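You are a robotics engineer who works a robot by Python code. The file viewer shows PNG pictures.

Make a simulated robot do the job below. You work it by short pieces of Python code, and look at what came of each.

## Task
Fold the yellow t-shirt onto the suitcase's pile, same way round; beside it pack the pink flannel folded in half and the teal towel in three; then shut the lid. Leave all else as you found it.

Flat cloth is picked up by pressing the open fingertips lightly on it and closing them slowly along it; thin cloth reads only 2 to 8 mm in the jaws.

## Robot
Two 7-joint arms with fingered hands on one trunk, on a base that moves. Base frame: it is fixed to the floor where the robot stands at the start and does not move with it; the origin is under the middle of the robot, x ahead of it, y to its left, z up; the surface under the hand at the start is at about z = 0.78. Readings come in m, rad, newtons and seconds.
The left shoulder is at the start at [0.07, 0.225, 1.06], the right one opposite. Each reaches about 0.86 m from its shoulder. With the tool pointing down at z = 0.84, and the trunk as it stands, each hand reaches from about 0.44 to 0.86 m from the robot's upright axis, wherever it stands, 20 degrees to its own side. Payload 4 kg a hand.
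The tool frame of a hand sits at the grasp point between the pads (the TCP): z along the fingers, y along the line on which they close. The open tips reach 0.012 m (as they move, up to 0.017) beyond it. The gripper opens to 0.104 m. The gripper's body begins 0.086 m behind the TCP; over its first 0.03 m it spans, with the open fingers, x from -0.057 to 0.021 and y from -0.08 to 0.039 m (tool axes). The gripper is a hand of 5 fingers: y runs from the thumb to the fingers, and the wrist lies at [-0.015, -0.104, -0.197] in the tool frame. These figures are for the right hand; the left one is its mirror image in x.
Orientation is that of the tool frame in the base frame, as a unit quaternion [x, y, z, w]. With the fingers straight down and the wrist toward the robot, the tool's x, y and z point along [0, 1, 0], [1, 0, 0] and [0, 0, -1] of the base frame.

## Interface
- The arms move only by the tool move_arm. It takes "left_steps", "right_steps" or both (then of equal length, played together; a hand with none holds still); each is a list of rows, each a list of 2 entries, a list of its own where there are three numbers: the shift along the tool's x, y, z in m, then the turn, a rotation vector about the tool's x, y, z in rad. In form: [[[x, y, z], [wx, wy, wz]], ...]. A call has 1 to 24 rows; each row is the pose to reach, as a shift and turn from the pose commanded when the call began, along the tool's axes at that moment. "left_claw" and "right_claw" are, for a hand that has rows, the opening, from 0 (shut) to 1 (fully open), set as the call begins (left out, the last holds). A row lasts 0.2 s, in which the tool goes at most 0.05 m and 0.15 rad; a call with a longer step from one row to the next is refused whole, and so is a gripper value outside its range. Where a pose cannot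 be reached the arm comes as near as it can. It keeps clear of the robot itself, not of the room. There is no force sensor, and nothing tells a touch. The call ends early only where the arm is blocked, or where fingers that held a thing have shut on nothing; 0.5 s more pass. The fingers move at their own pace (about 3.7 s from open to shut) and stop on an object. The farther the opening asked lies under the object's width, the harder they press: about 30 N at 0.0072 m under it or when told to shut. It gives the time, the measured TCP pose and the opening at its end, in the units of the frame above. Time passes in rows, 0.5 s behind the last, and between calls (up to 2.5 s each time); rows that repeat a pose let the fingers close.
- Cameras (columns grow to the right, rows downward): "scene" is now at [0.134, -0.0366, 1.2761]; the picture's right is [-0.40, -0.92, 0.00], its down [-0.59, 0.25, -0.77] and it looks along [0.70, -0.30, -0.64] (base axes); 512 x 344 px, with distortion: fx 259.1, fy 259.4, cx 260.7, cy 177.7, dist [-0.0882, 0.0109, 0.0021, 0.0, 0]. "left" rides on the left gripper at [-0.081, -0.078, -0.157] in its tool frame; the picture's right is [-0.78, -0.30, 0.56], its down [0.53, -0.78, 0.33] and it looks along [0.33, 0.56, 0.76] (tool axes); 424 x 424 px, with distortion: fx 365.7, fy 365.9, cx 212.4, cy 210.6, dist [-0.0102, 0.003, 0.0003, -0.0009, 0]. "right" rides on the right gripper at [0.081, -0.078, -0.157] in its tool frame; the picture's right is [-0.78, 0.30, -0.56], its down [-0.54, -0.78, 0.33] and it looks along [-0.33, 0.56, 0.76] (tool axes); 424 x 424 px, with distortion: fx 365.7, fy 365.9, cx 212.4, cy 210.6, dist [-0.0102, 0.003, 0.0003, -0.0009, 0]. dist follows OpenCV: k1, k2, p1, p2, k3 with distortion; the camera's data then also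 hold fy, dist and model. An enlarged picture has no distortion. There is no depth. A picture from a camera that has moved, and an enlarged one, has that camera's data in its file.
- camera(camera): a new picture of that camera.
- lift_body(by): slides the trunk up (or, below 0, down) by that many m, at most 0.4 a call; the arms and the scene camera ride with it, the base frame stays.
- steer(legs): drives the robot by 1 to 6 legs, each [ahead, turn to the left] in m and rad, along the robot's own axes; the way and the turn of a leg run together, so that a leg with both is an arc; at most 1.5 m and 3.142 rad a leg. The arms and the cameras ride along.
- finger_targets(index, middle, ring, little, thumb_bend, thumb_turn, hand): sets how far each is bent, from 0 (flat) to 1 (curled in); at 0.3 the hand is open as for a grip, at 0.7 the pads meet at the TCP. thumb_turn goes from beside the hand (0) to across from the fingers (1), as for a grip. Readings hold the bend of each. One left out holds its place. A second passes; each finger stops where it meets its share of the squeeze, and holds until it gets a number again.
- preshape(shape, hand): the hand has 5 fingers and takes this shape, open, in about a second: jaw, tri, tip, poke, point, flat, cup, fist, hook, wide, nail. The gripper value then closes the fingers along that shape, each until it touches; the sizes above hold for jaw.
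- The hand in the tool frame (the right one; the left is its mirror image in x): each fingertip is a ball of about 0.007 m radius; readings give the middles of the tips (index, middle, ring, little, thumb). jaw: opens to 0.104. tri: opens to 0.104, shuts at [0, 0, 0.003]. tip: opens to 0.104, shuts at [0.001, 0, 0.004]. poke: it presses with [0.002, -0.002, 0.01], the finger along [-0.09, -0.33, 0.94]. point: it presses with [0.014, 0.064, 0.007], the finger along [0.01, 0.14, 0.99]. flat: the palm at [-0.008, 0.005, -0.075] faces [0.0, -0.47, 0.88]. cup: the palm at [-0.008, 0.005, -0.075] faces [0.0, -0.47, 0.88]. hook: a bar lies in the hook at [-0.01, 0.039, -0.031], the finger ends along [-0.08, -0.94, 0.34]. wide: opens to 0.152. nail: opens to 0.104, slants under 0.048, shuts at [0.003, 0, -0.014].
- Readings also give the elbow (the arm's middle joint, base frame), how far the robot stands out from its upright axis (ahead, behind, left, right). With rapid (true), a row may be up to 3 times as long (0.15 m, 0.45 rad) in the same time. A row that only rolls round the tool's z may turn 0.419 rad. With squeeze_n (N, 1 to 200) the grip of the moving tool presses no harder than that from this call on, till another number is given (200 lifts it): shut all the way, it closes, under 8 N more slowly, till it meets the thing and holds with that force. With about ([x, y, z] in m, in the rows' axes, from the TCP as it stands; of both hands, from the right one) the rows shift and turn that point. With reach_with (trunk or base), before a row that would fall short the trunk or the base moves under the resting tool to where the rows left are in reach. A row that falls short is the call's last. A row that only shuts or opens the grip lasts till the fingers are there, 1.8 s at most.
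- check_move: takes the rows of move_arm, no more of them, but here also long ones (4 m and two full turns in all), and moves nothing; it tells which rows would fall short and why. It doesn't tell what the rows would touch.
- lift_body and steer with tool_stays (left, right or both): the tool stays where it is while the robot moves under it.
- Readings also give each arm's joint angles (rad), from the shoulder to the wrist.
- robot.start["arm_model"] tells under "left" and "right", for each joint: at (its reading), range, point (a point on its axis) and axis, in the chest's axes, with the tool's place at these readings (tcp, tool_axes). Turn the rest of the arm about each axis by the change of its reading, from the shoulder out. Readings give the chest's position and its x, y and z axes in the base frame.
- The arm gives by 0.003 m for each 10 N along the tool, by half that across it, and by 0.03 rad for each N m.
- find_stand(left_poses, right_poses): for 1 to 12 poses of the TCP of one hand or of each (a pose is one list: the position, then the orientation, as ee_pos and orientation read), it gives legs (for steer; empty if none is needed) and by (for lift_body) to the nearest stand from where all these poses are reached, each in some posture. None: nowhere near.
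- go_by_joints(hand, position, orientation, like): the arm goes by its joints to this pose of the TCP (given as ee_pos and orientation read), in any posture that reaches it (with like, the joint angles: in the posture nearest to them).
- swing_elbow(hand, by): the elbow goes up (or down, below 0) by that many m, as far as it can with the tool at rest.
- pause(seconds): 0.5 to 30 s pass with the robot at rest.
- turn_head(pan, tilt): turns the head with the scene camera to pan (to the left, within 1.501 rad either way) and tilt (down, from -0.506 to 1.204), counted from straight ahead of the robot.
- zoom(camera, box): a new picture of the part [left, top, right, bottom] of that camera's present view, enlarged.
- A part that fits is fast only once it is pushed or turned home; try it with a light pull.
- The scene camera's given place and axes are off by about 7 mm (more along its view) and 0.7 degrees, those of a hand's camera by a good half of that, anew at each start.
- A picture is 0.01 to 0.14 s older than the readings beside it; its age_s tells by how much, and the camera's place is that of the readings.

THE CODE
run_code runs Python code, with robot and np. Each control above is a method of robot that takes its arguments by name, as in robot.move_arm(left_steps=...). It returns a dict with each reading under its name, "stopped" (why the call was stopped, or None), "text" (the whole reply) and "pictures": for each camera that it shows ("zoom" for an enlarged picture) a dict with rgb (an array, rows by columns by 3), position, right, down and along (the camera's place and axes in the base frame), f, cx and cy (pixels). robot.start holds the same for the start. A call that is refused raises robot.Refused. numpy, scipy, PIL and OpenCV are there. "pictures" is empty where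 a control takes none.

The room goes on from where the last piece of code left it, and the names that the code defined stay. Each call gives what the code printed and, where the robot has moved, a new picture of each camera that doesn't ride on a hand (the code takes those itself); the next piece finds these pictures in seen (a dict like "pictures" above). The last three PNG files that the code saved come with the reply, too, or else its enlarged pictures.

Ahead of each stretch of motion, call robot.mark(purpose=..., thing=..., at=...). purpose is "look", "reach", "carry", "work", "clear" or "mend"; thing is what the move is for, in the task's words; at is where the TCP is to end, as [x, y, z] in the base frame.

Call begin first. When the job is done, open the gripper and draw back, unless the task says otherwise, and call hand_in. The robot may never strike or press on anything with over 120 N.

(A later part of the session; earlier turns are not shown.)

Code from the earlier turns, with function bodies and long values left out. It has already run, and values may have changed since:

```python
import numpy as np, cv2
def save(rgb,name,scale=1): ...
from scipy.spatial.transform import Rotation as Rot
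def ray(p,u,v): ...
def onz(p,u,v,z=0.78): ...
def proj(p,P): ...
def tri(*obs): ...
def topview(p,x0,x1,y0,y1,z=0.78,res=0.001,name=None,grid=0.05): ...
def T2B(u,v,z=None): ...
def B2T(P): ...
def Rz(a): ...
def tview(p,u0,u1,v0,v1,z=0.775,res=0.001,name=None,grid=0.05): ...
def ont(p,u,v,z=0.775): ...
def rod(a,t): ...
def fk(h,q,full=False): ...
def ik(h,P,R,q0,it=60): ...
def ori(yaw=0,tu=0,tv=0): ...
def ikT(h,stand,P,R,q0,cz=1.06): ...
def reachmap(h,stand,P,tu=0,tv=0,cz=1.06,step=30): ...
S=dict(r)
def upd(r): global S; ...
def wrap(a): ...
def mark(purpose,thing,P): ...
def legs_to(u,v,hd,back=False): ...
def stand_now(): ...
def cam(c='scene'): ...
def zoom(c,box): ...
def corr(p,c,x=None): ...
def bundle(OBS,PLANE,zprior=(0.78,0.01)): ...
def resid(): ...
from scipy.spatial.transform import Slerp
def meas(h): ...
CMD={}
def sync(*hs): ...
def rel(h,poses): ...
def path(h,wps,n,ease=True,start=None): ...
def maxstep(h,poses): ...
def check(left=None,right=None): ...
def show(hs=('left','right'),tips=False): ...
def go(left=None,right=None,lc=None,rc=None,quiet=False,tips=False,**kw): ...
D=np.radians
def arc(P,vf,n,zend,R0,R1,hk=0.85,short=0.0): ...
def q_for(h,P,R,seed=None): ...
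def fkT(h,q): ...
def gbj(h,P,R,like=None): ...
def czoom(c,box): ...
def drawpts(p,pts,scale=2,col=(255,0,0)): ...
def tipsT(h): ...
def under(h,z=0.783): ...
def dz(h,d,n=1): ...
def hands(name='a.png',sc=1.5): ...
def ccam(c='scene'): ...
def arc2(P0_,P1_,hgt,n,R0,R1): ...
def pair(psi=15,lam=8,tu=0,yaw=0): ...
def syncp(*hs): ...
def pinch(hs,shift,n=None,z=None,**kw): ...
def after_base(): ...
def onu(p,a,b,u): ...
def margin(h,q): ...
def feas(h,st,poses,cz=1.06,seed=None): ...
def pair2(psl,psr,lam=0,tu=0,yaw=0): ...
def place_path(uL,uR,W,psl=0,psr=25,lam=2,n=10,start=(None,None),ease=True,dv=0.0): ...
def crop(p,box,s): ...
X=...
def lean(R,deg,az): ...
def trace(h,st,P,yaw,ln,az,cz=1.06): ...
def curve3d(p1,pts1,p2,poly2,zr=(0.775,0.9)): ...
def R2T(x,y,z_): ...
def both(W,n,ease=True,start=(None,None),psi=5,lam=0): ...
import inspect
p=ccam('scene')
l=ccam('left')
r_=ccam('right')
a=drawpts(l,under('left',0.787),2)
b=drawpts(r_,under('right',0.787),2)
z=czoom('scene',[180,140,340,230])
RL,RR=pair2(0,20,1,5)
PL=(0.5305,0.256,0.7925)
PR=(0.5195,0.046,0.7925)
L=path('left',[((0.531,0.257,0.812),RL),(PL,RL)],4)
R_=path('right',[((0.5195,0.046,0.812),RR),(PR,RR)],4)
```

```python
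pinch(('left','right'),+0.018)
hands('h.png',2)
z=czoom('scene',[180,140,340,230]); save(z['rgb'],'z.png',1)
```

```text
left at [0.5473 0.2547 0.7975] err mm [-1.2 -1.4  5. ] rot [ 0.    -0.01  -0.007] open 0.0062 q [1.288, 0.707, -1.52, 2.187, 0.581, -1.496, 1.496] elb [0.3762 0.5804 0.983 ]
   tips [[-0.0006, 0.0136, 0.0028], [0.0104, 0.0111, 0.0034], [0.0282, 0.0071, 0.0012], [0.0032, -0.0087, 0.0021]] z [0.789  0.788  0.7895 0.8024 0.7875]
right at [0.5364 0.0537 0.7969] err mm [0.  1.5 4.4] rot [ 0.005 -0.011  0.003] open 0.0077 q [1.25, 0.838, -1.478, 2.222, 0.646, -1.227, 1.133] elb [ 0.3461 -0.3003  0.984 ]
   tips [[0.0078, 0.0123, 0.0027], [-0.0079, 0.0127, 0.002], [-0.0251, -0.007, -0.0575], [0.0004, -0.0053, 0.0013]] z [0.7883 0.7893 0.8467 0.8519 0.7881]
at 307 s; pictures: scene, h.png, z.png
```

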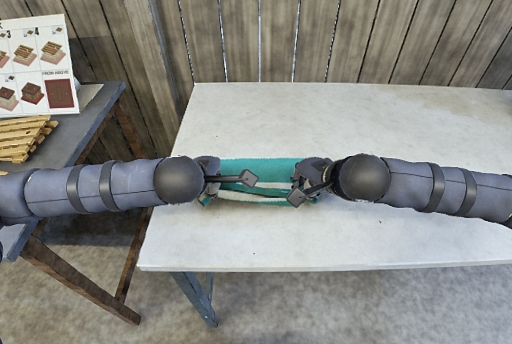

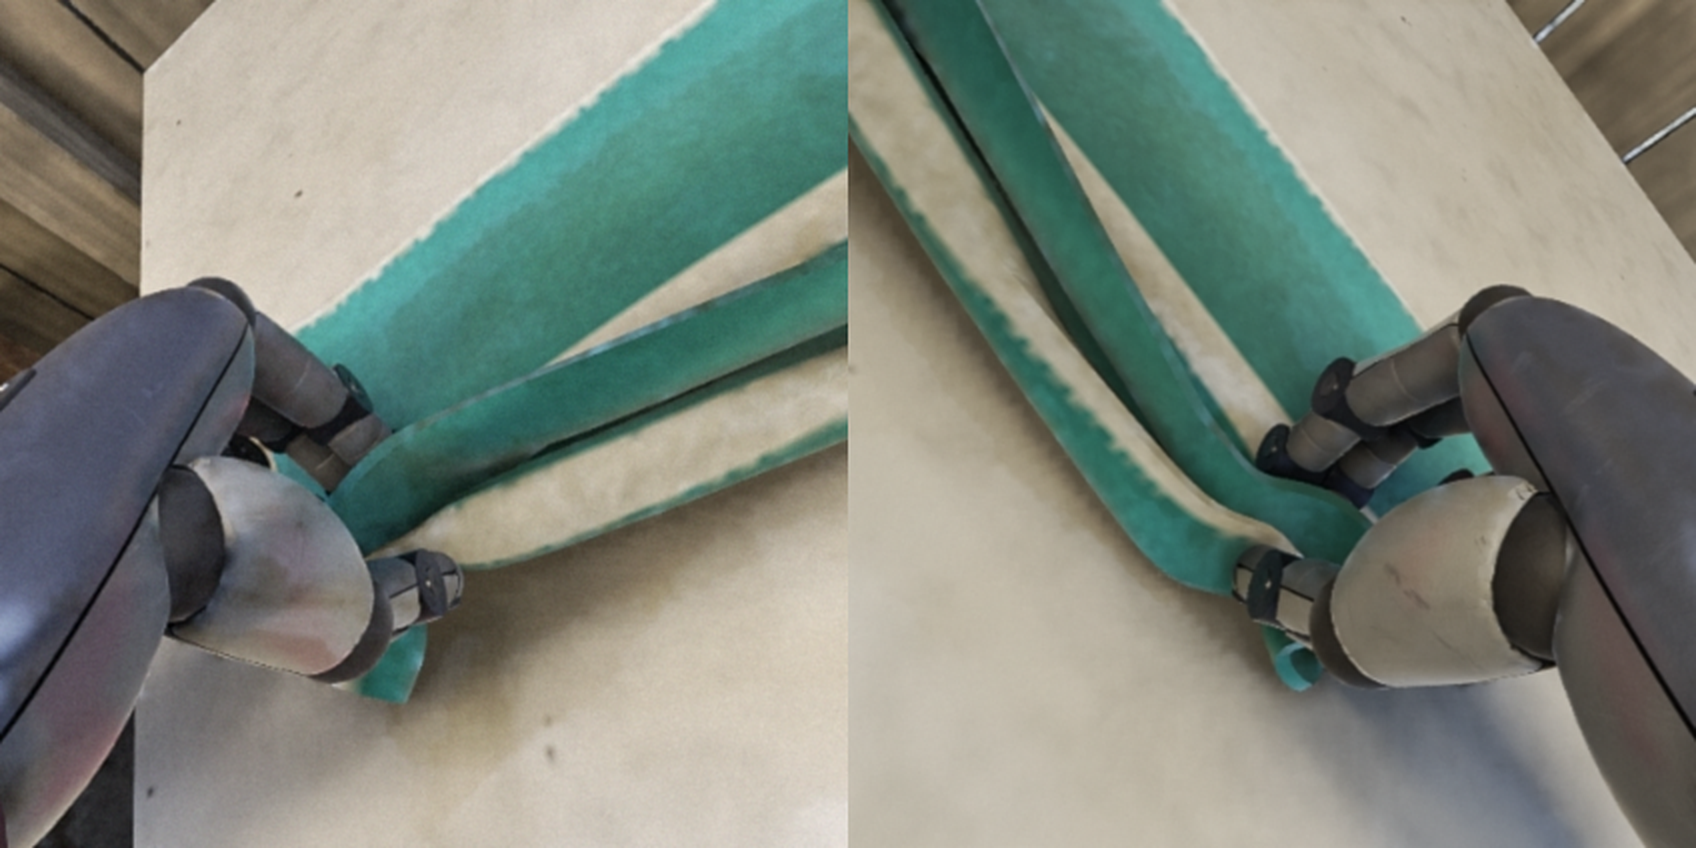

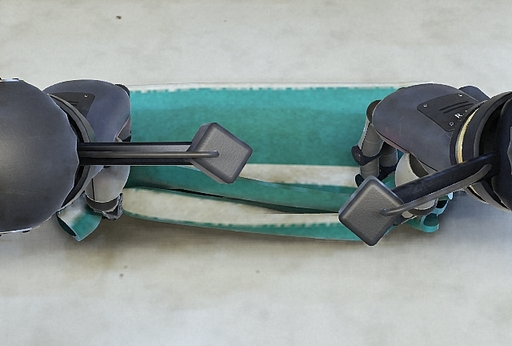

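```python
RL,RR=pair2(0,20,1,10)
sep=CMD['left'][0][1]-CMD['right'][0][1]; print(sep)
PL=(0.556,0.256,0.865); PR=(0.548,0.051,0.865)
mark('carry','teal towel',PL)
L=path('left',[(PL,RL)],5); R_=path('right',[(PR,RR)],5)
go(L,R_,tips=True)
hands('h.png',2)
z=czoom('scene',[170,120,350,240]); save(z['rgb'],'z.png',2)
```

```text
0.20384735330124026
left at [0.5552 0.2561 0.8642] err mm [-0.8  0.1 -0.8] rot [ 0.002 -0.002  0.003] open 0.0053 q [1.398, 0.71, -1.447, 2.243, 0.654, -1.585, 1.484] elb [0.3821 0.5815 1.014 ]
   tips [[-0.0009, 0.0124, 0.0048], [0.0106, 0.0125, 0.004], [0.028, 0.0076, -0.0004], [0.0032, -0.0087, 0.0021]] z [0.8547 0.8553 0.8585 0.8693 0.8536]
right at [0.5476 0.0519 0.8642] err mm [-0.4  0.9 -0.8] rot [ 0.003 -0.005 -0.001] open 0.0034 q [1.374, 0.848, -1.412, 2.272, 0.731, -1.299, 1.117] elb [ 0.3508 -0.3035  1.014 ]
   tips [[0.0088, 0.0116, 0.004], [-0.0058, 0.0121, 0.0025], [-0.0251, -0.0043, -0.0658], [0.0022, -0.0037, 0.0035]] z [0.8549 0.8571 0.9222 0.9276 0.853 ]
at 309 s; pictures: scene, h.png, z.png
```

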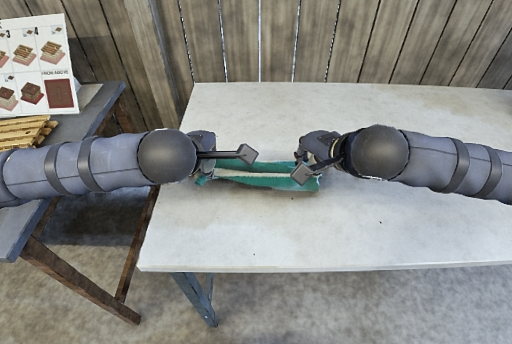

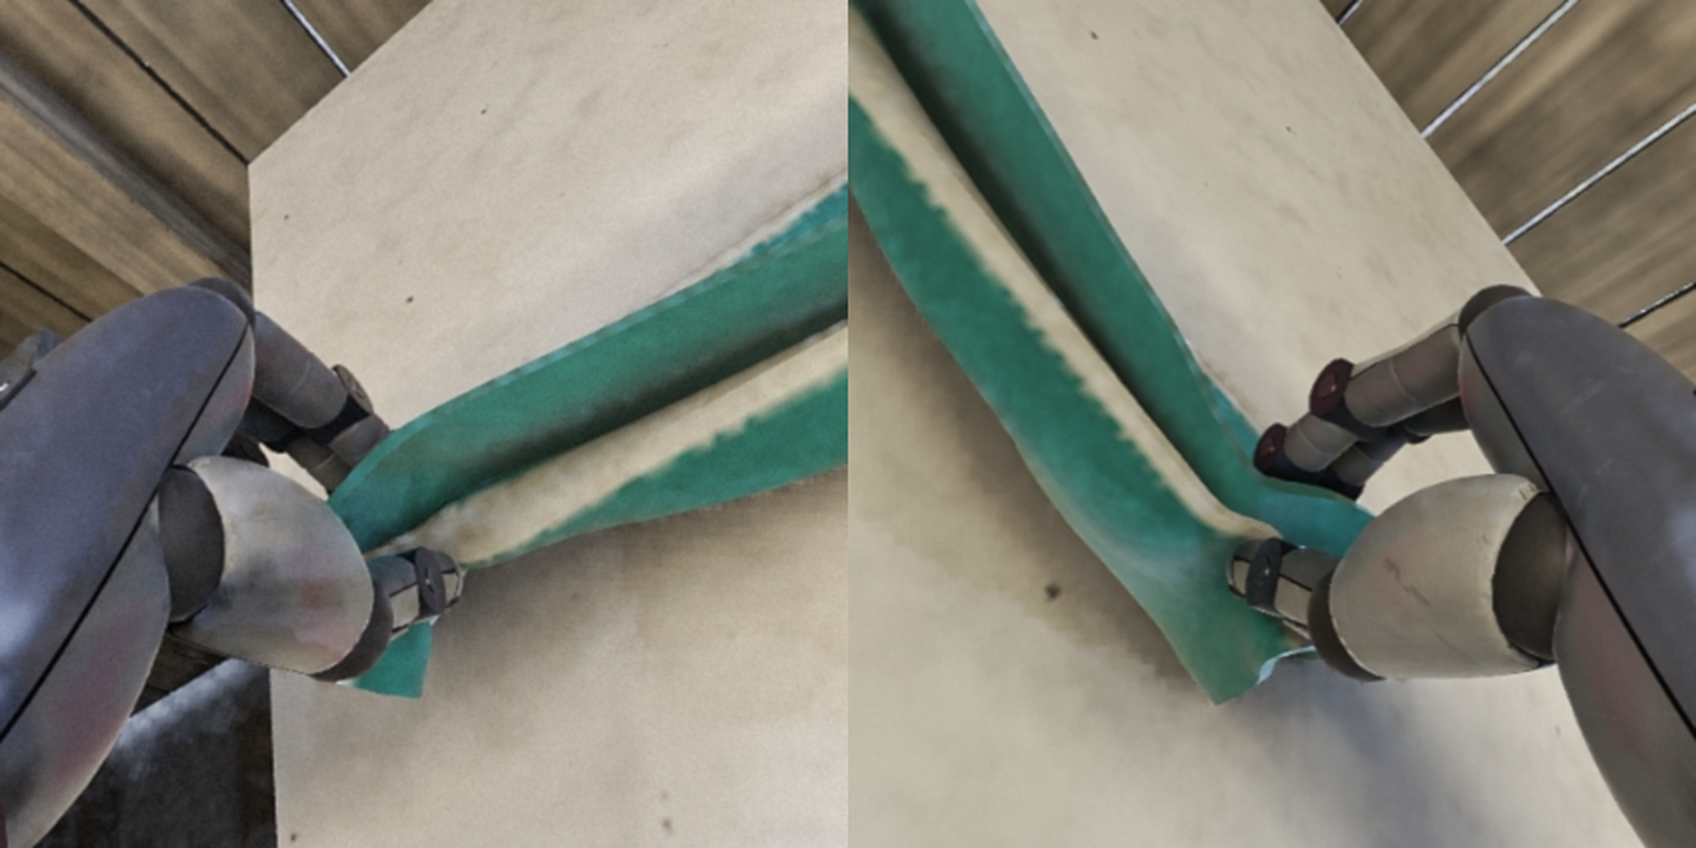

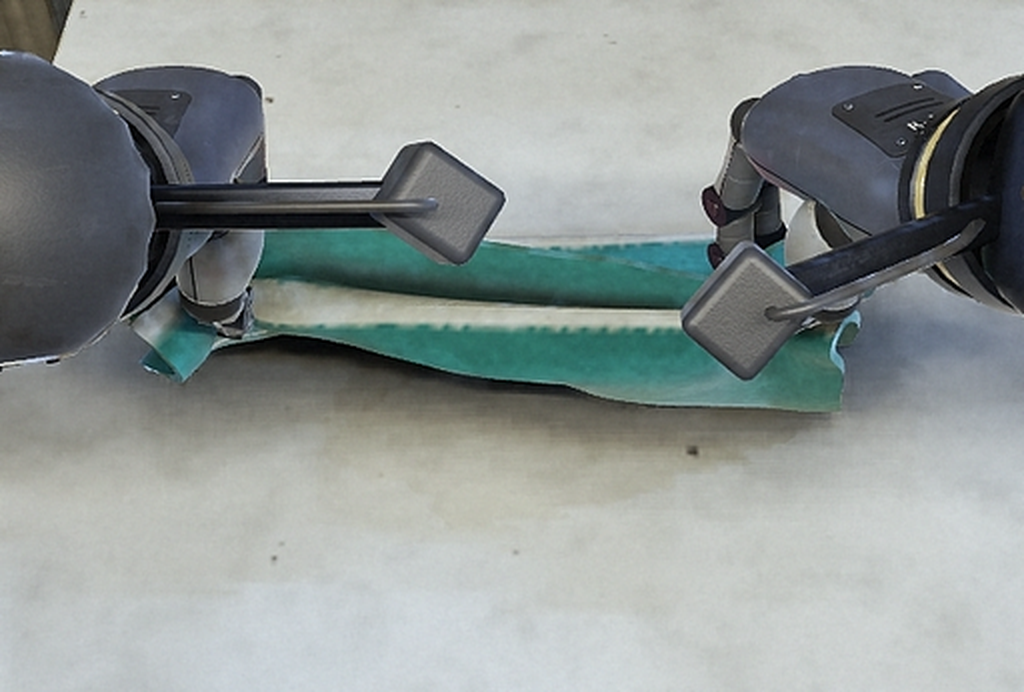

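```python
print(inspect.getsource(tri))
r_=ccam('right'); l=ccam('left')
X=tri(r_,(1218-848)/2,703/2,z,840/2,409/2); print(X)
print(B2T(X[0]) if isinstance(X,tuple) else B2T(X))
zr=czoom('right',[120,200,300,380]); save(zr['rgb'],'zr.png',2)
zs=czoom('scene',[270,150,340,200]); save(zs['rgb'],'zs.png',2)
zl=czoom('left',[130,200,310,380]); save(zl['rgb'],'zl.png',2)
```

```text
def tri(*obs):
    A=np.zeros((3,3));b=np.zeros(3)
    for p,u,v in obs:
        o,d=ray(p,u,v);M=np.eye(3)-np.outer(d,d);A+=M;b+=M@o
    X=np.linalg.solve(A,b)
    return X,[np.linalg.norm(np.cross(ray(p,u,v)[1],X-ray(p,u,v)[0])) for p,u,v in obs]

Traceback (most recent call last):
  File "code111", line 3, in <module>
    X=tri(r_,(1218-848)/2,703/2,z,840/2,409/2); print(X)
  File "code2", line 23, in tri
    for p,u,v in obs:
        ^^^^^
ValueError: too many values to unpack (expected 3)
at 309 s; pictures: none, as the robot has not moved
```

```python
X=tri((r_,(1218-848)/2,703/2),(z,840/2,409/2)); print(B2T(X[0]),X[1])
zr=czoom('right',[120,200,300,380]); save(zr['rgb'],'zr.png',2)
zs=czoom('scene',[270,150,340,200]); save(zs['rgb'],'zs.png',2)
zl=czoom('left',[130,200,310,380]); save(zl['rgb'],'zl.png',2)
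print(tipsT('right'))
```

```text
[0.5432 0.0208 0.8072] [np.float64(0.0005013004392902138), np.float64(0.0005013004392900005)]
[[0.556  0.0642 0.8619]
 [0.5612 0.0506 0.8641]
 [0.5403 0.0255 0.9292]
 [0.5428 0.0134 0.9346]
 [0.544  0.0528 0.86  ]]
at 309 s; pictures: zr.png, zs.png, zl.png
```

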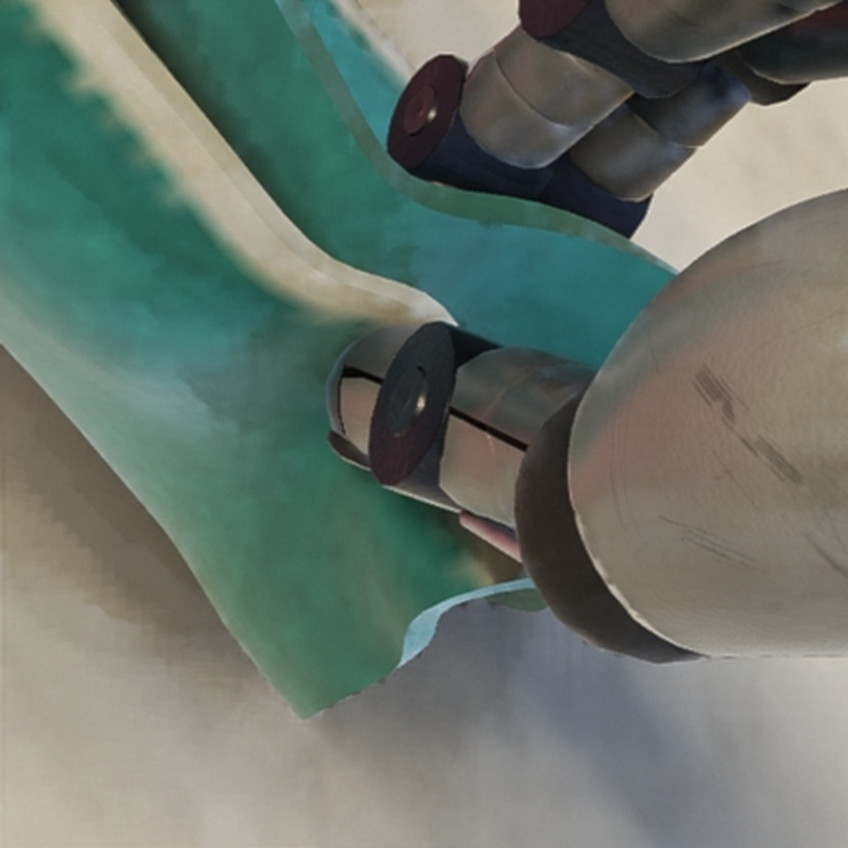

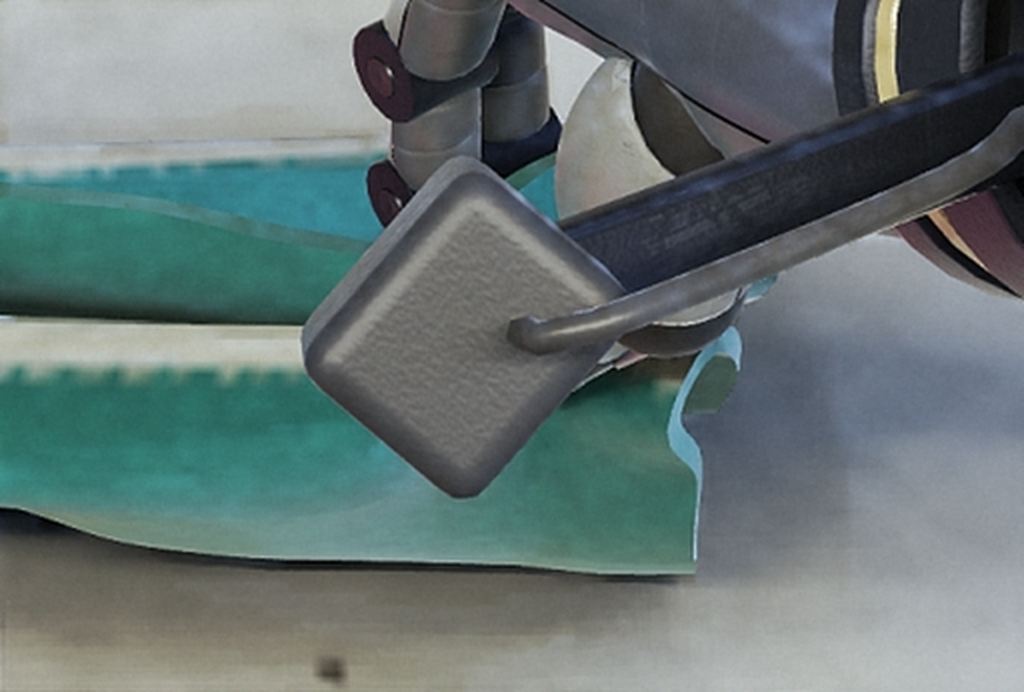

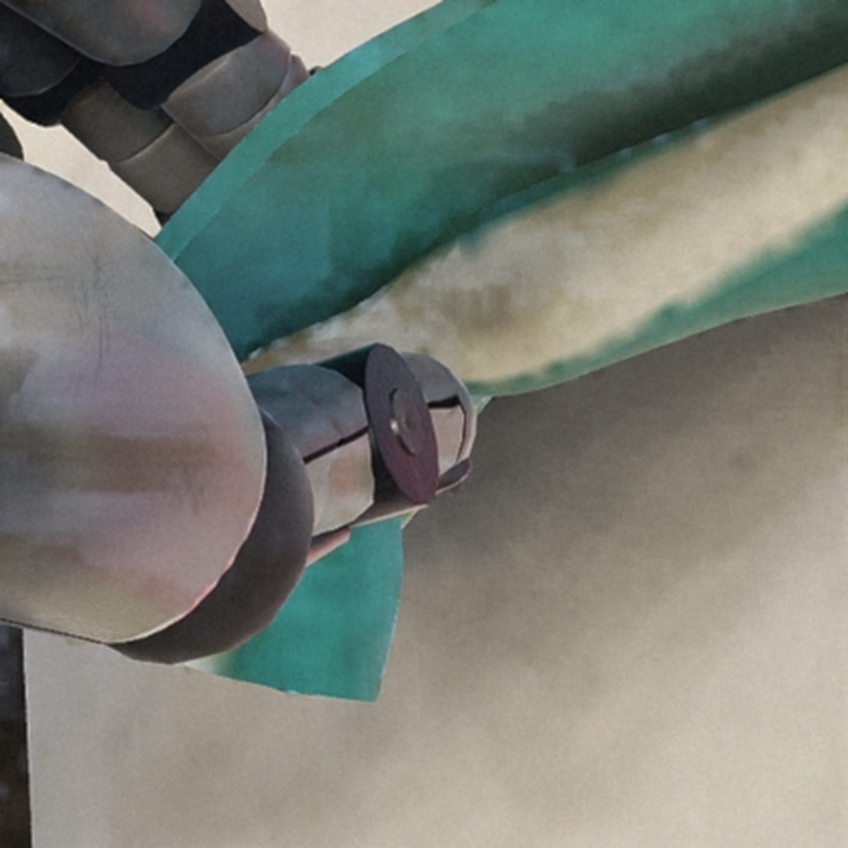

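```python
RL,RR=pair2(0,20,1,12)
PL=(0.585,0.257,1.02); PR=(0.577,0.051,1.02)
L=path('left',[((0.575,0.2565,0.92),RL),(PL,RL)],7); R_=path('right',[((0.567,0.051,0.92),RR),(PR,RR)],7)
t=check(L,R_)['text']
if 'every row is in reach' in t:
    mark('carry','teal towel',PL)
    go(L,R_,tips=True)
    hands('h.png',1.5)
    z=czoom('scene',[150,70,370,220]); save(z['rgb'],'z.png',2)
    print(S['text'][-900:])
```

```text
every row is in reach
left fingertips at the last pose, as now bent (base frame): [[0.636, 0.135, 1.019], [0.638, 0.147, 1.018], [0.635, 0.165, 1.021], [0.636, 0.18, 1.032], [0.615, 0.143, 1.016]]
right fingertips at the last pose, as now bent (base frame): [[0.587, -0.051, 1.017], [0.588, -0.066, 1.02], [0.562, -0.086, 1.085], [0.561, -0.097, 1.09], [0.572, -0.061, 1.016]]
left at [0.5838 0.257  1.0195] err mm [-1.2  0.  -0.5] rot [ 0.003 -0.004 -0.   ] open 0.0032 q [1.677, 0.651, -1.239, 2.073, 0.988, -1.689, 1.293] elb [0.3942 0.5666 1.093 ]
   tips [[-0.0119, 0.0107, 0.0044], [0.0103, 0.0122, 0.0053], [0.0276, 0.0059, 0.0016], [-0.0008, -0.0083, 0.0021]] z [1.0106 1.0098 1.0118 1.0248 1.0087]
right at [0.5764 0.0511 1.0192] err mm [-0.6  0.1 -0.8] rot [ 0.002 -0.001  0.001] open 0.0034 q [1.676, 0.773, -1.229, 2.094, 1.121, -1.44, 0.935] elb [ 0.3687 -0.2857  1.09  ]
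   tips [[0.0088, 0.0116, 0.004], [-0.0058, 0.0121, 0.0025], [-0.0251, -0.0043, -0.0658], [0.0022, -0.0037, 0.0035]] z [1.0102 1.0125 1.077  1.0825 1.0079]
1.689, 1.293]
left_elbow: [0.497, 0.479, 1.093]
right_ee_pos: [0.5753, -0.0621, 1.0192]
right_orientation: [0.647, 0.755, 0.06, 0.087]
right_opening: 0.0034
right_shape: tri
right_bend: [0.66, 0.68, 1.0, 1.0, 0.7, 1.0]
right_fingertips: [[0.0088, 0.0116, 0.004], [-0.0058, 0.0121, 0.0025], [-0.0251, -0.0043, -0.0658], [-0.0375, -0.0052, -0.0709], [0.0022, -0.0037, 0.0035]]
right_joint angles: [1.676, 0.773, -1.229, 2.094, 1.121, -1.44, 0.935]
right_elbow: [0.306, -0.352, 1.09]
left joints allow a turn about the tool's z of: [3.84, -2.269]
right joints allow a turn about the tool's z of: [2.618, -3.665]
trunk travel left (down, up): [-0.552, 0.388]
robot x, y, heading: [0.0811, 0.1416, -0.193]
stands out: [0.58, 0.27, 0.48, 0.52]
chest position: [0.0818, 0.1432, 1.0571]
chest axes: [[0.9807, -0.1953, -0.0001], [0.1953, 0.9807, 0.0001], [0.0001, -0.0001, 1.0]]
head pan, tilt: [-0.002, 0.85]
at 312 s; pictures: scene, h.png, z.png
```

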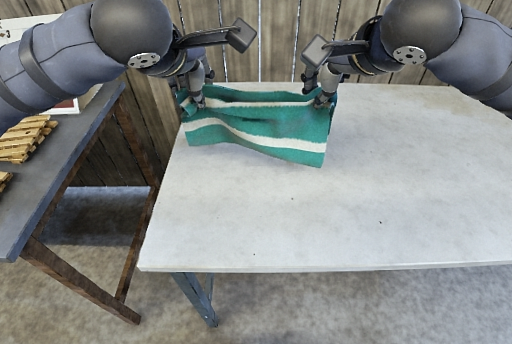

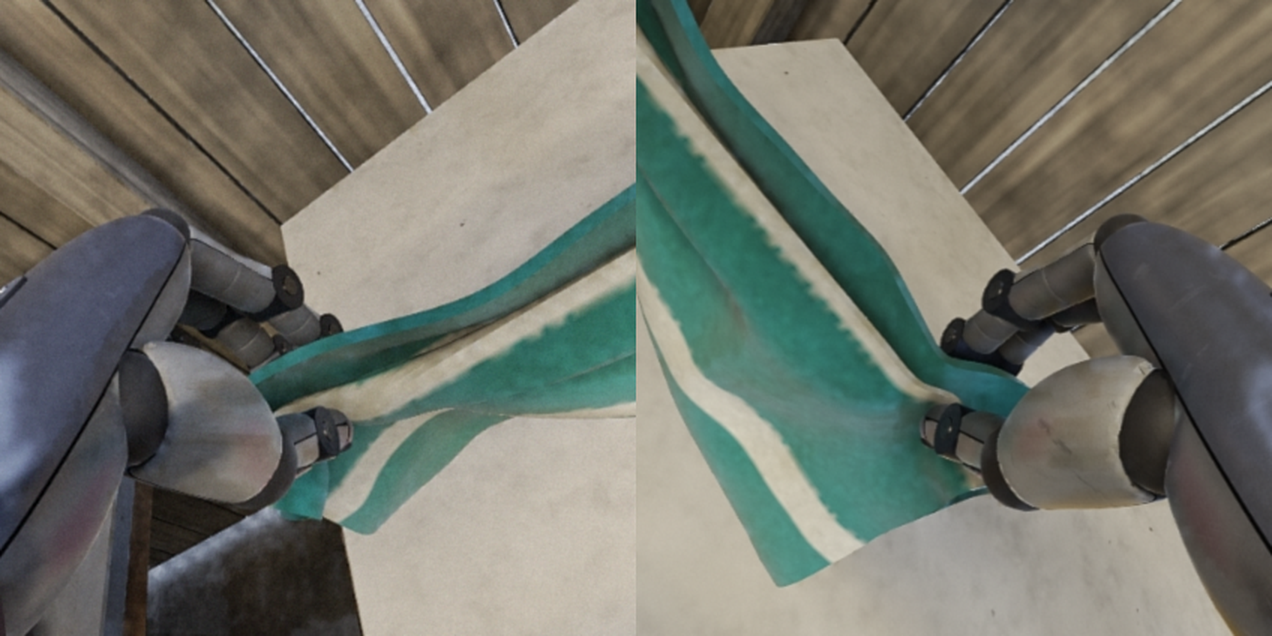

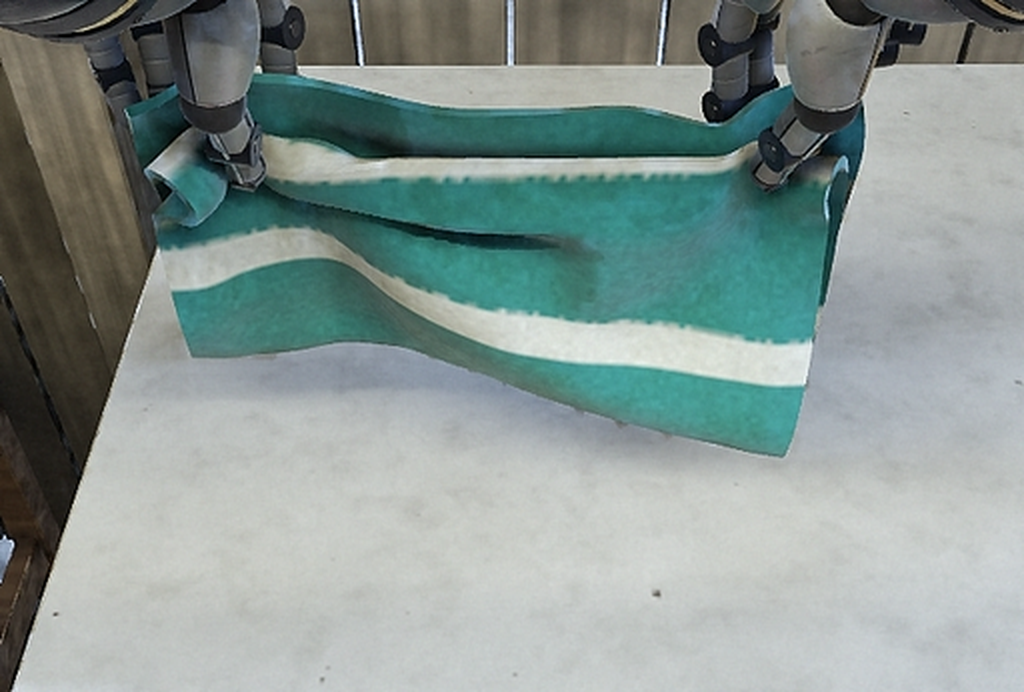

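```python
l=ccam('left'); r_=ccam('right')
X=tri((l,368/1.5,534/1.5),(z,192/2,356/2)); print(B2T(X[0]),X[1])
X=tri((r_,147/1.5,586/1.5),(z,787/2,456/2)); print(B2T(X[0]),X[1])
print(tipsT('left'),tipsT('right'))
zs=czoom('scene',[170,70,240,130]); save(zs['rgb'],'zs.png',2)
zl=czoom('left',[130,180,330,380]); save(zl['rgb'],'zl.png',2)
zs2=czoom('scene',[290,75,360,170]); save(zs2['rgb'],'zs2.png',2)
```

```text
[0.5903 0.3047 0.9078] [np.float64(0.002603621351265153), np.float64(0.0026036213512652434)]
[0.5626 0.0213 0.8625] [np.float64(0.0001346795241595327), np.float64(0.00013467952415950396)]
[[0.5952 0.2451 1.0176]
 [0.5969 0.2673 1.0168]
 [0.59   0.2846 1.0188]
 [0.5877 0.3004 1.0318]
 [0.5762 0.2562 1.0157]] [[0.5849 0.0634 1.0172]
 [0.59   0.0498 1.0195]
 [0.5671 0.0248 1.084 ]
 [0.5694 0.0127 1.0895]
 [0.573  0.052  1.0149]]
at 315 s; pictures: zs.png, zl.png, zs2.png
```

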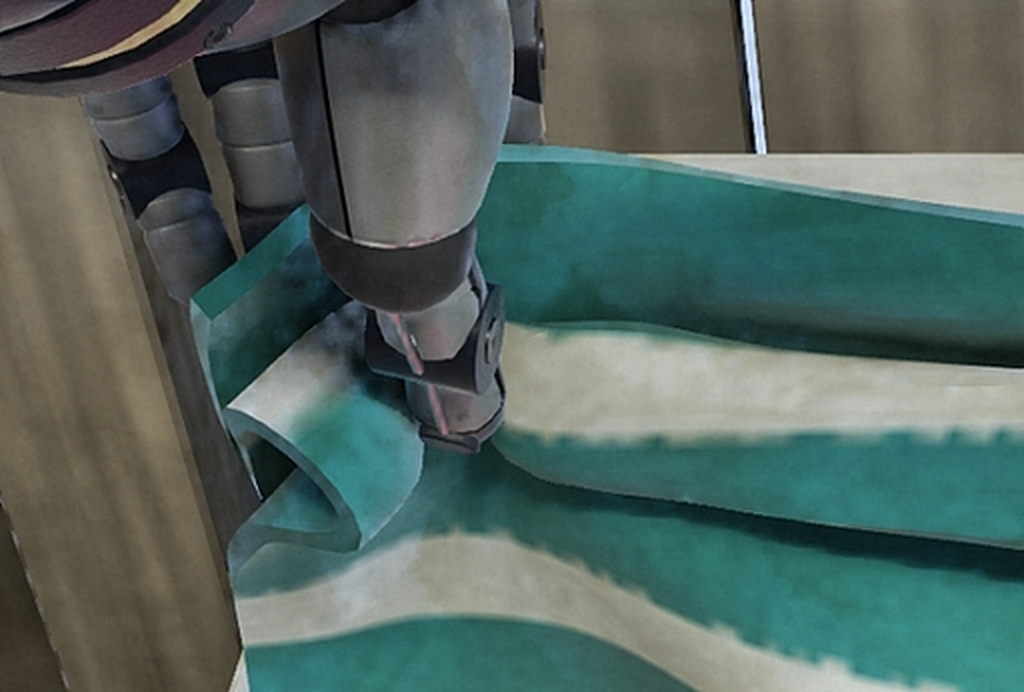

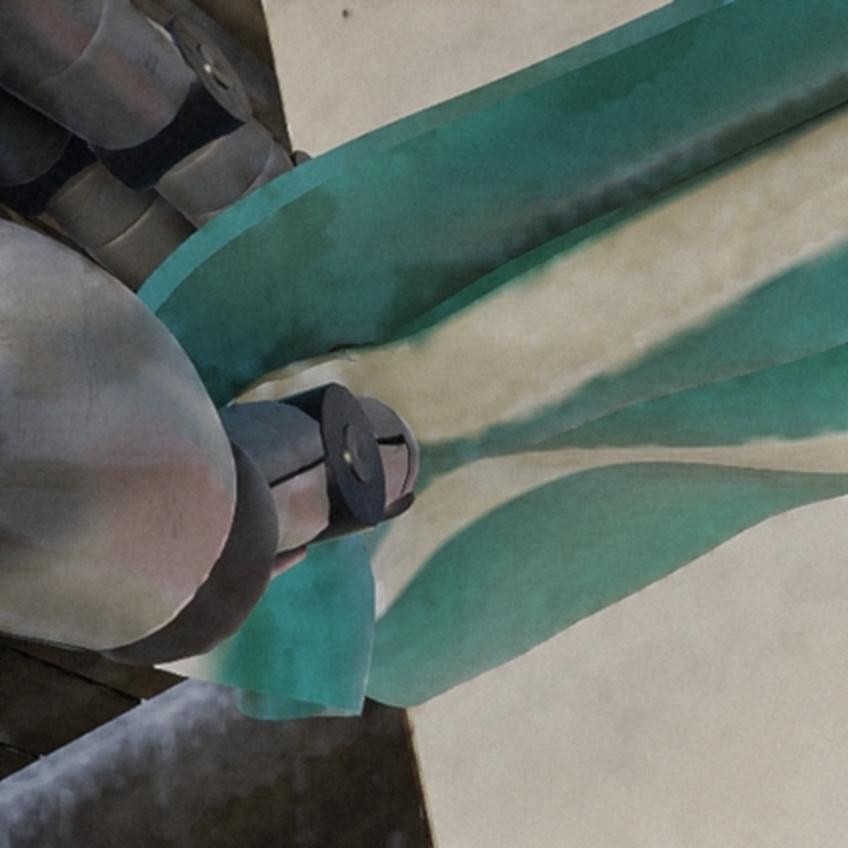

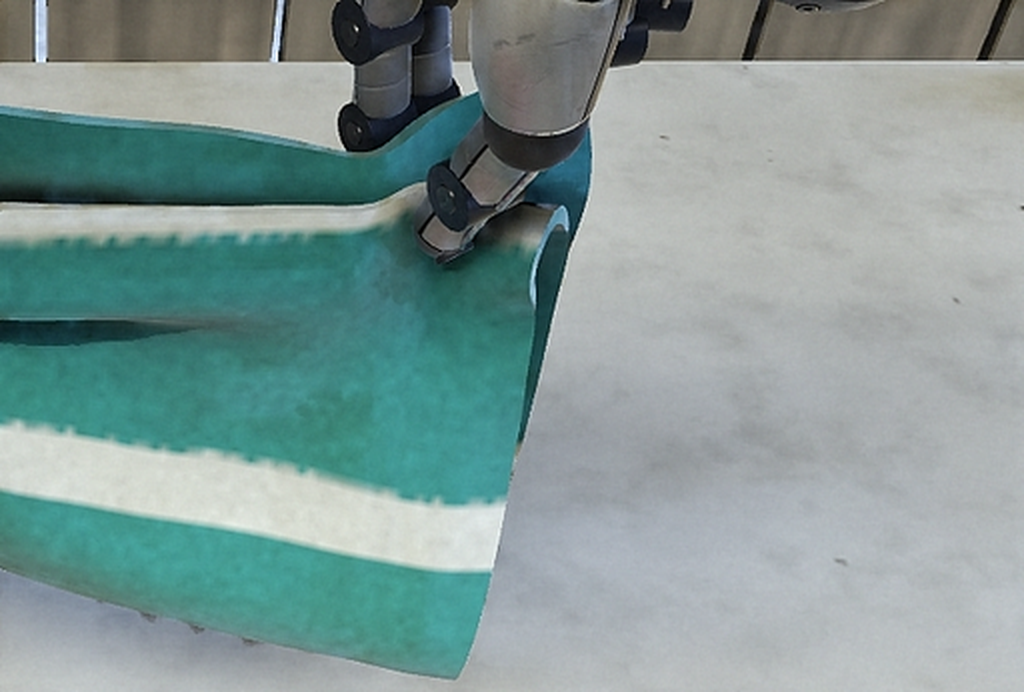

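```python
legs=legs_to(0.085,-0.79,D(-50)); print(legs)
mark('carry','teal towel',(0.50,-1.13,1.02))
r=upd(robot.steer(legs=legs)); print(r['stopped'],stand_now())
r=upd(robot.turn_head(pan=0.2,tilt=0.7)); sync(); show(tips=True)
p=ccam('scene'); save(p['rgb'],'sc.png',2); hands('h.png')
```

```text
[[0, -1.5357343415467215], [0.9469517300081054, 0], [0, 0.6636415523567467]]
None (0.07688250784792786, -0.7974966645616853, -0.8834625227253337)
left at [ 0.4918 -1.1453  1.0193] err mm [0. 0. 0.] rot [0. 0. 0.] open 0.0014 q [1.676, 0.651, -1.236, 2.072, 0.984, -1.688, 1.29] elb [ 0.61   -0.8026  1.092 ]
   tips [[-0.0047, 0.0131, 0.0051], [0.0119, 0.0087, 0.0046], [0.0272, 0.0035, 0.0007], [-0.0026, -0.0055, 0.0024]] z [1.0102 1.0095 1.0119 1.0241 1.0088]
right at [ 0.3281 -1.2693  1.0192] err mm [0. 0. 0.] rot [0. 0. 0.] open 0.0028 q [1.674, 0.773, -1.227, 2.094, 1.119, -1.442, 0.937] elb [-0.0634 -1.3237  1.09  ]
   tips [[0.0091, 0.0111, 0.004], [-0.0057, 0.0118, 0.0031], [-0.0251, -0.0043, -0.0658], [0.0, -0.0034, 0.0033]] z [1.0101 1.0119 1.077  1.0825 1.0083]
at 327 s; pictures: scene, sc.png, h.png
```

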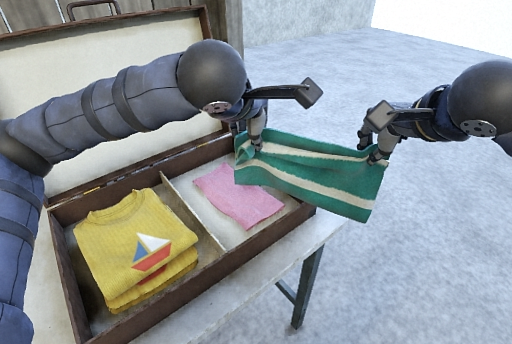

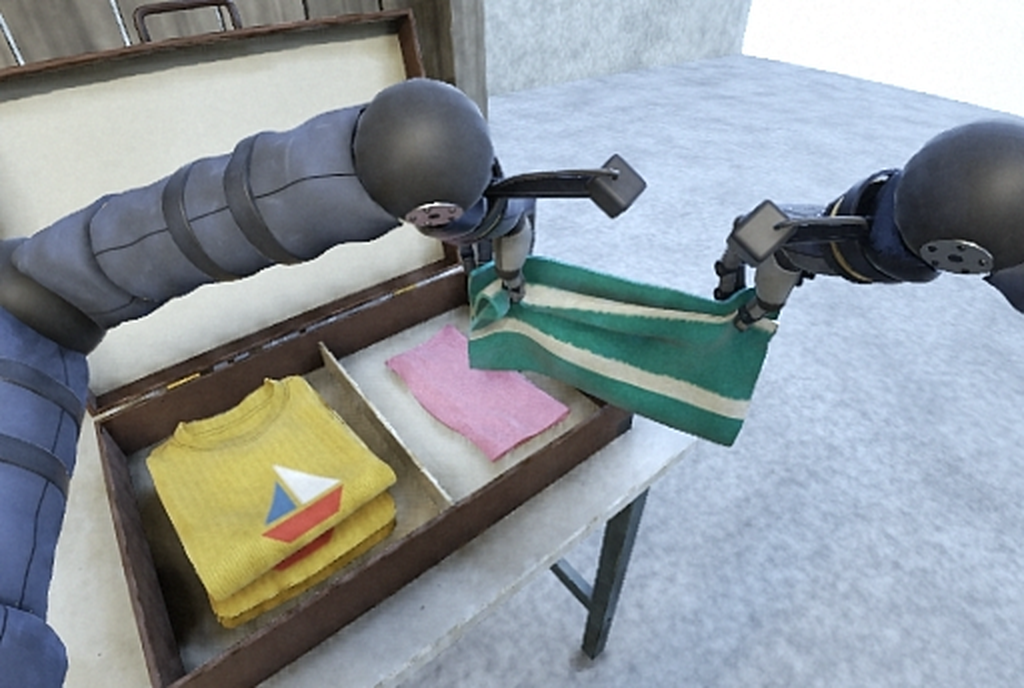

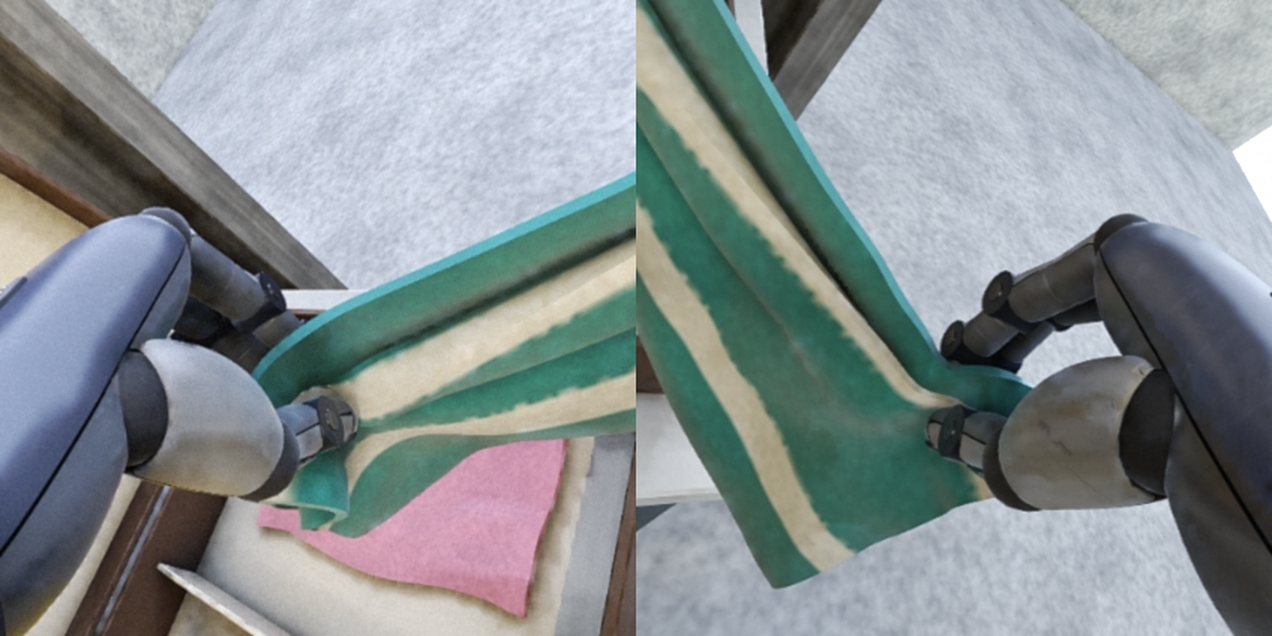

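```python
z=czoom('scene',[130,110,330,290])
tview(z,0.38,0.86,-1.36,-0.95,0.849,0.0006,'tv1.png')
tview(z,0.38,0.86,-1.36,-0.95,0.794,0.0006,'tv2.png')
for h in ('left','right'):
    R=CMD[h][1]; print(h,R[:,1],R[:,2])
def towel_path(W,n,uL=0.708,uR=0.503,psl=0,psr=25,lam=1,start=(None,None),ease=True):
    # W rows: (vL,zL,vR,zR,lean)
    return (path('left',[((uL,a,b),pair2(psl,psr,lam,t,-86)[0]) for a,b,c,d,t in W],n,start=start[0],ease=ease),
            path('right',[((uR,c,d),pair2(psl,psr,lam,t,-86)[1]) for a,b,c,d,t in W],n,start=start[1],ease=ease))
W=[(-1.24,0.985,-1.24,1.02,12),(-1.24,0.925,-1.24,0.965,12),(-1.195,0.875,-1.18,0.895,9),(-1.135,0.83,-1.10,0.835,4),(-1.135,0.812,-1.10,0.812,2)]
L,R_=towel_path(W,22); check(L,R_)
```

```text
left [ 0.6201 -0.7556  0.2112] [ 0.1214 -0.1735 -0.9773]
right [ 0.8458 -0.4936  0.2026] [ 0.1471 -0.1492 -0.9778]
every row is in reach
left fingertips at the last pose, as now bent (base frame): [[0.468, -1.263, 0.808], [0.486, -1.261, 0.808], [0.501, -1.258, 0.811], [0.516, -1.261, 0.824], [0.472, -1.244, 0.811]]
right fingertips at the last pose, as now bent (base frame): [[0.292, -1.185, 0.809], [0.278, -1.19, 0.81], [0.254, -1.178, 0.878], [0.242, -1.181, 0.883], [0.278, -1.173, 0.809]]
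at 327 s; pictures: scene, tv1.png, tv2.png
```

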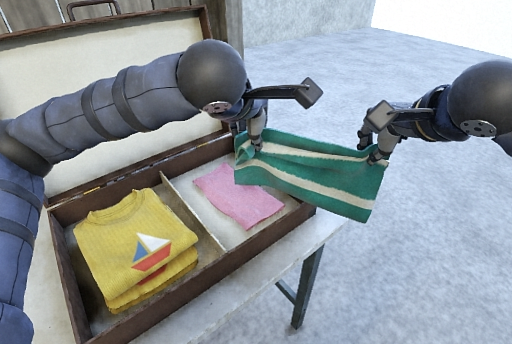

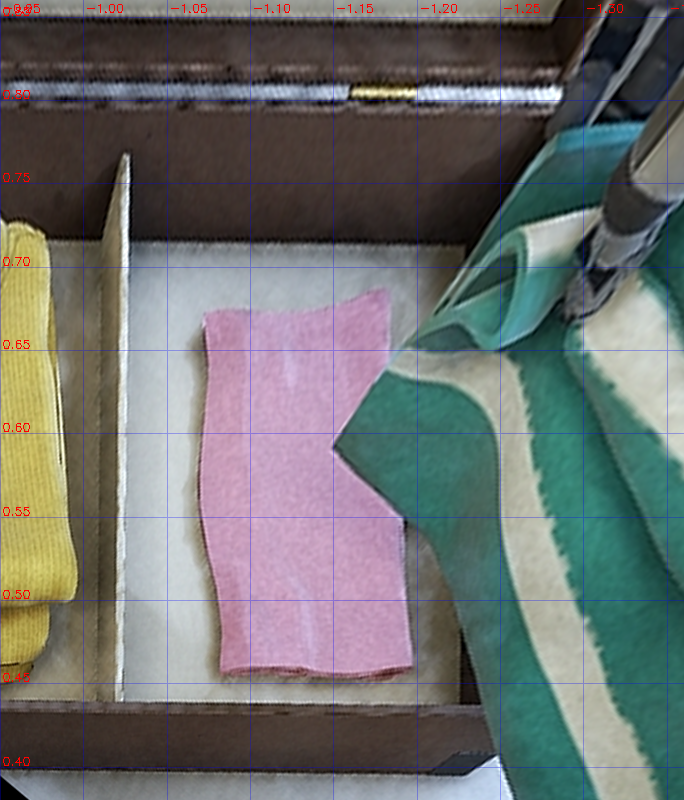

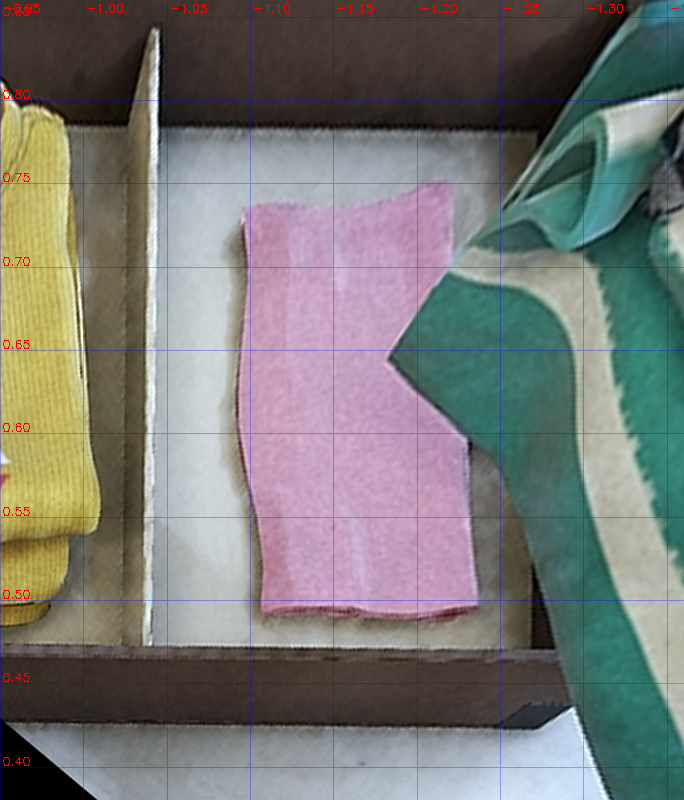

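```python
P0L,P0R=CMD['left'][0],CMD['right'][0]
m0=(P0L+P0R)/2; a0=np.arctan2(*(P0L-P0R)[[1,0]])
m1=np.array([0.609,-1.238,1.005]); RL1,RR1=pair2(0,25,1,12,-86)
gl=Slerp([0,1],Rot.from_matrix([CMD['left'][1],RL1])); gr=Slerp([0,1],Rot.from_matrix([CMD['right'][1],RR1]))
L=[];R_=[];n=10
for i in range(1,n+1):
    t=i/n; t=0.4*t+0.6*(0.5-0.5*np.cos(np.pi*t))
    m=m0+(m1-m0)*t; m[2]=m0[2]+(m1[2]-m0[2])*t**2+0.01*np.sin(np.pi*t); a=a0*(1-t); dzz=0.04*min(1,1.5*t); hd=np.sqrt(0.206**2-dzz**2)/2
    e=np.array([hd*np.cos(a),hd*np.sin(a),-dzz/2])
    L.append((m+e,gl(t).as_matrix())); R_.append((m-e,gr(t).as_matrix()))
print(L[-1][0],R_[-1][0])
if 'every row is in reach' in check(L,R_)['text']:
    mark('carry','teal towel',L[-1][0])
    go(L,R_,tips=True)
    l,r_=hands('h.png',2); z=czoom('scene',[150,80,340,250]); save(z['rgb'],'z.png',2)
```

```text
[ 0.71  -1.238  0.985] [ 0.508 -1.238  1.025]
every row is in reach
left fingertips at the last pose, as now bent (base frame): [[0.45, -1.365, 0.984], [0.467, -1.363, 0.983], [0.483, -1.36, 0.985], [0.498, -1.36, 0.998], [0.453, -1.346, 0.983]]
right fingertips at the last pose, as now bent (base frame): [[0.269, -1.322, 1.023], [0.255, -1.327, 1.025], [0.233, -1.303, 1.091], [0.221, -1.305, 1.097], [0.256, -1.31, 1.022]]
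left at [ 0.7097 -1.2373  0.9854] err mm [-0.3  0.7  0.4] rot [-0.001  0.001 -0.005] open 0.0013 q [1.531, 0.588, -1.105, 1.004, 1.529, -1.1, -0.274] elb [ 0.6056 -0.8218  1.055 ]
   tips [[-0.0047, 0.0131, 0.0051], [0.0127, 0.0076, 0.0043], [0.0272, 0.0035, 0.0007], [-0.0056, -0.006, 0.0022]] z [0.9762 0.9755 0.9779 0.9901 0.9751]
right at [ 0.5084 -1.2376  1.025 ] err mm [0.4 0.4 0. ] rot [-0.002 -0.002 -0.001] open 0.0028 q [1.789, 0.024, -1.412, 1.347, 0.888, -1.738, 1.349] elb [ 0.1607 -1.2354  1.132 ]
   tips [[0.0087, 0.0121, 0.0047], [-0.0061, 0.013, 0.003], [-0.0251, -0.0043, -0.0658], [-0.0011, -0.0042, 0.0029]] z [1.0152 1.0181 1.0833 1.0889 1.0144]
at 330 s; pictures: scene, h.png, z.png
```

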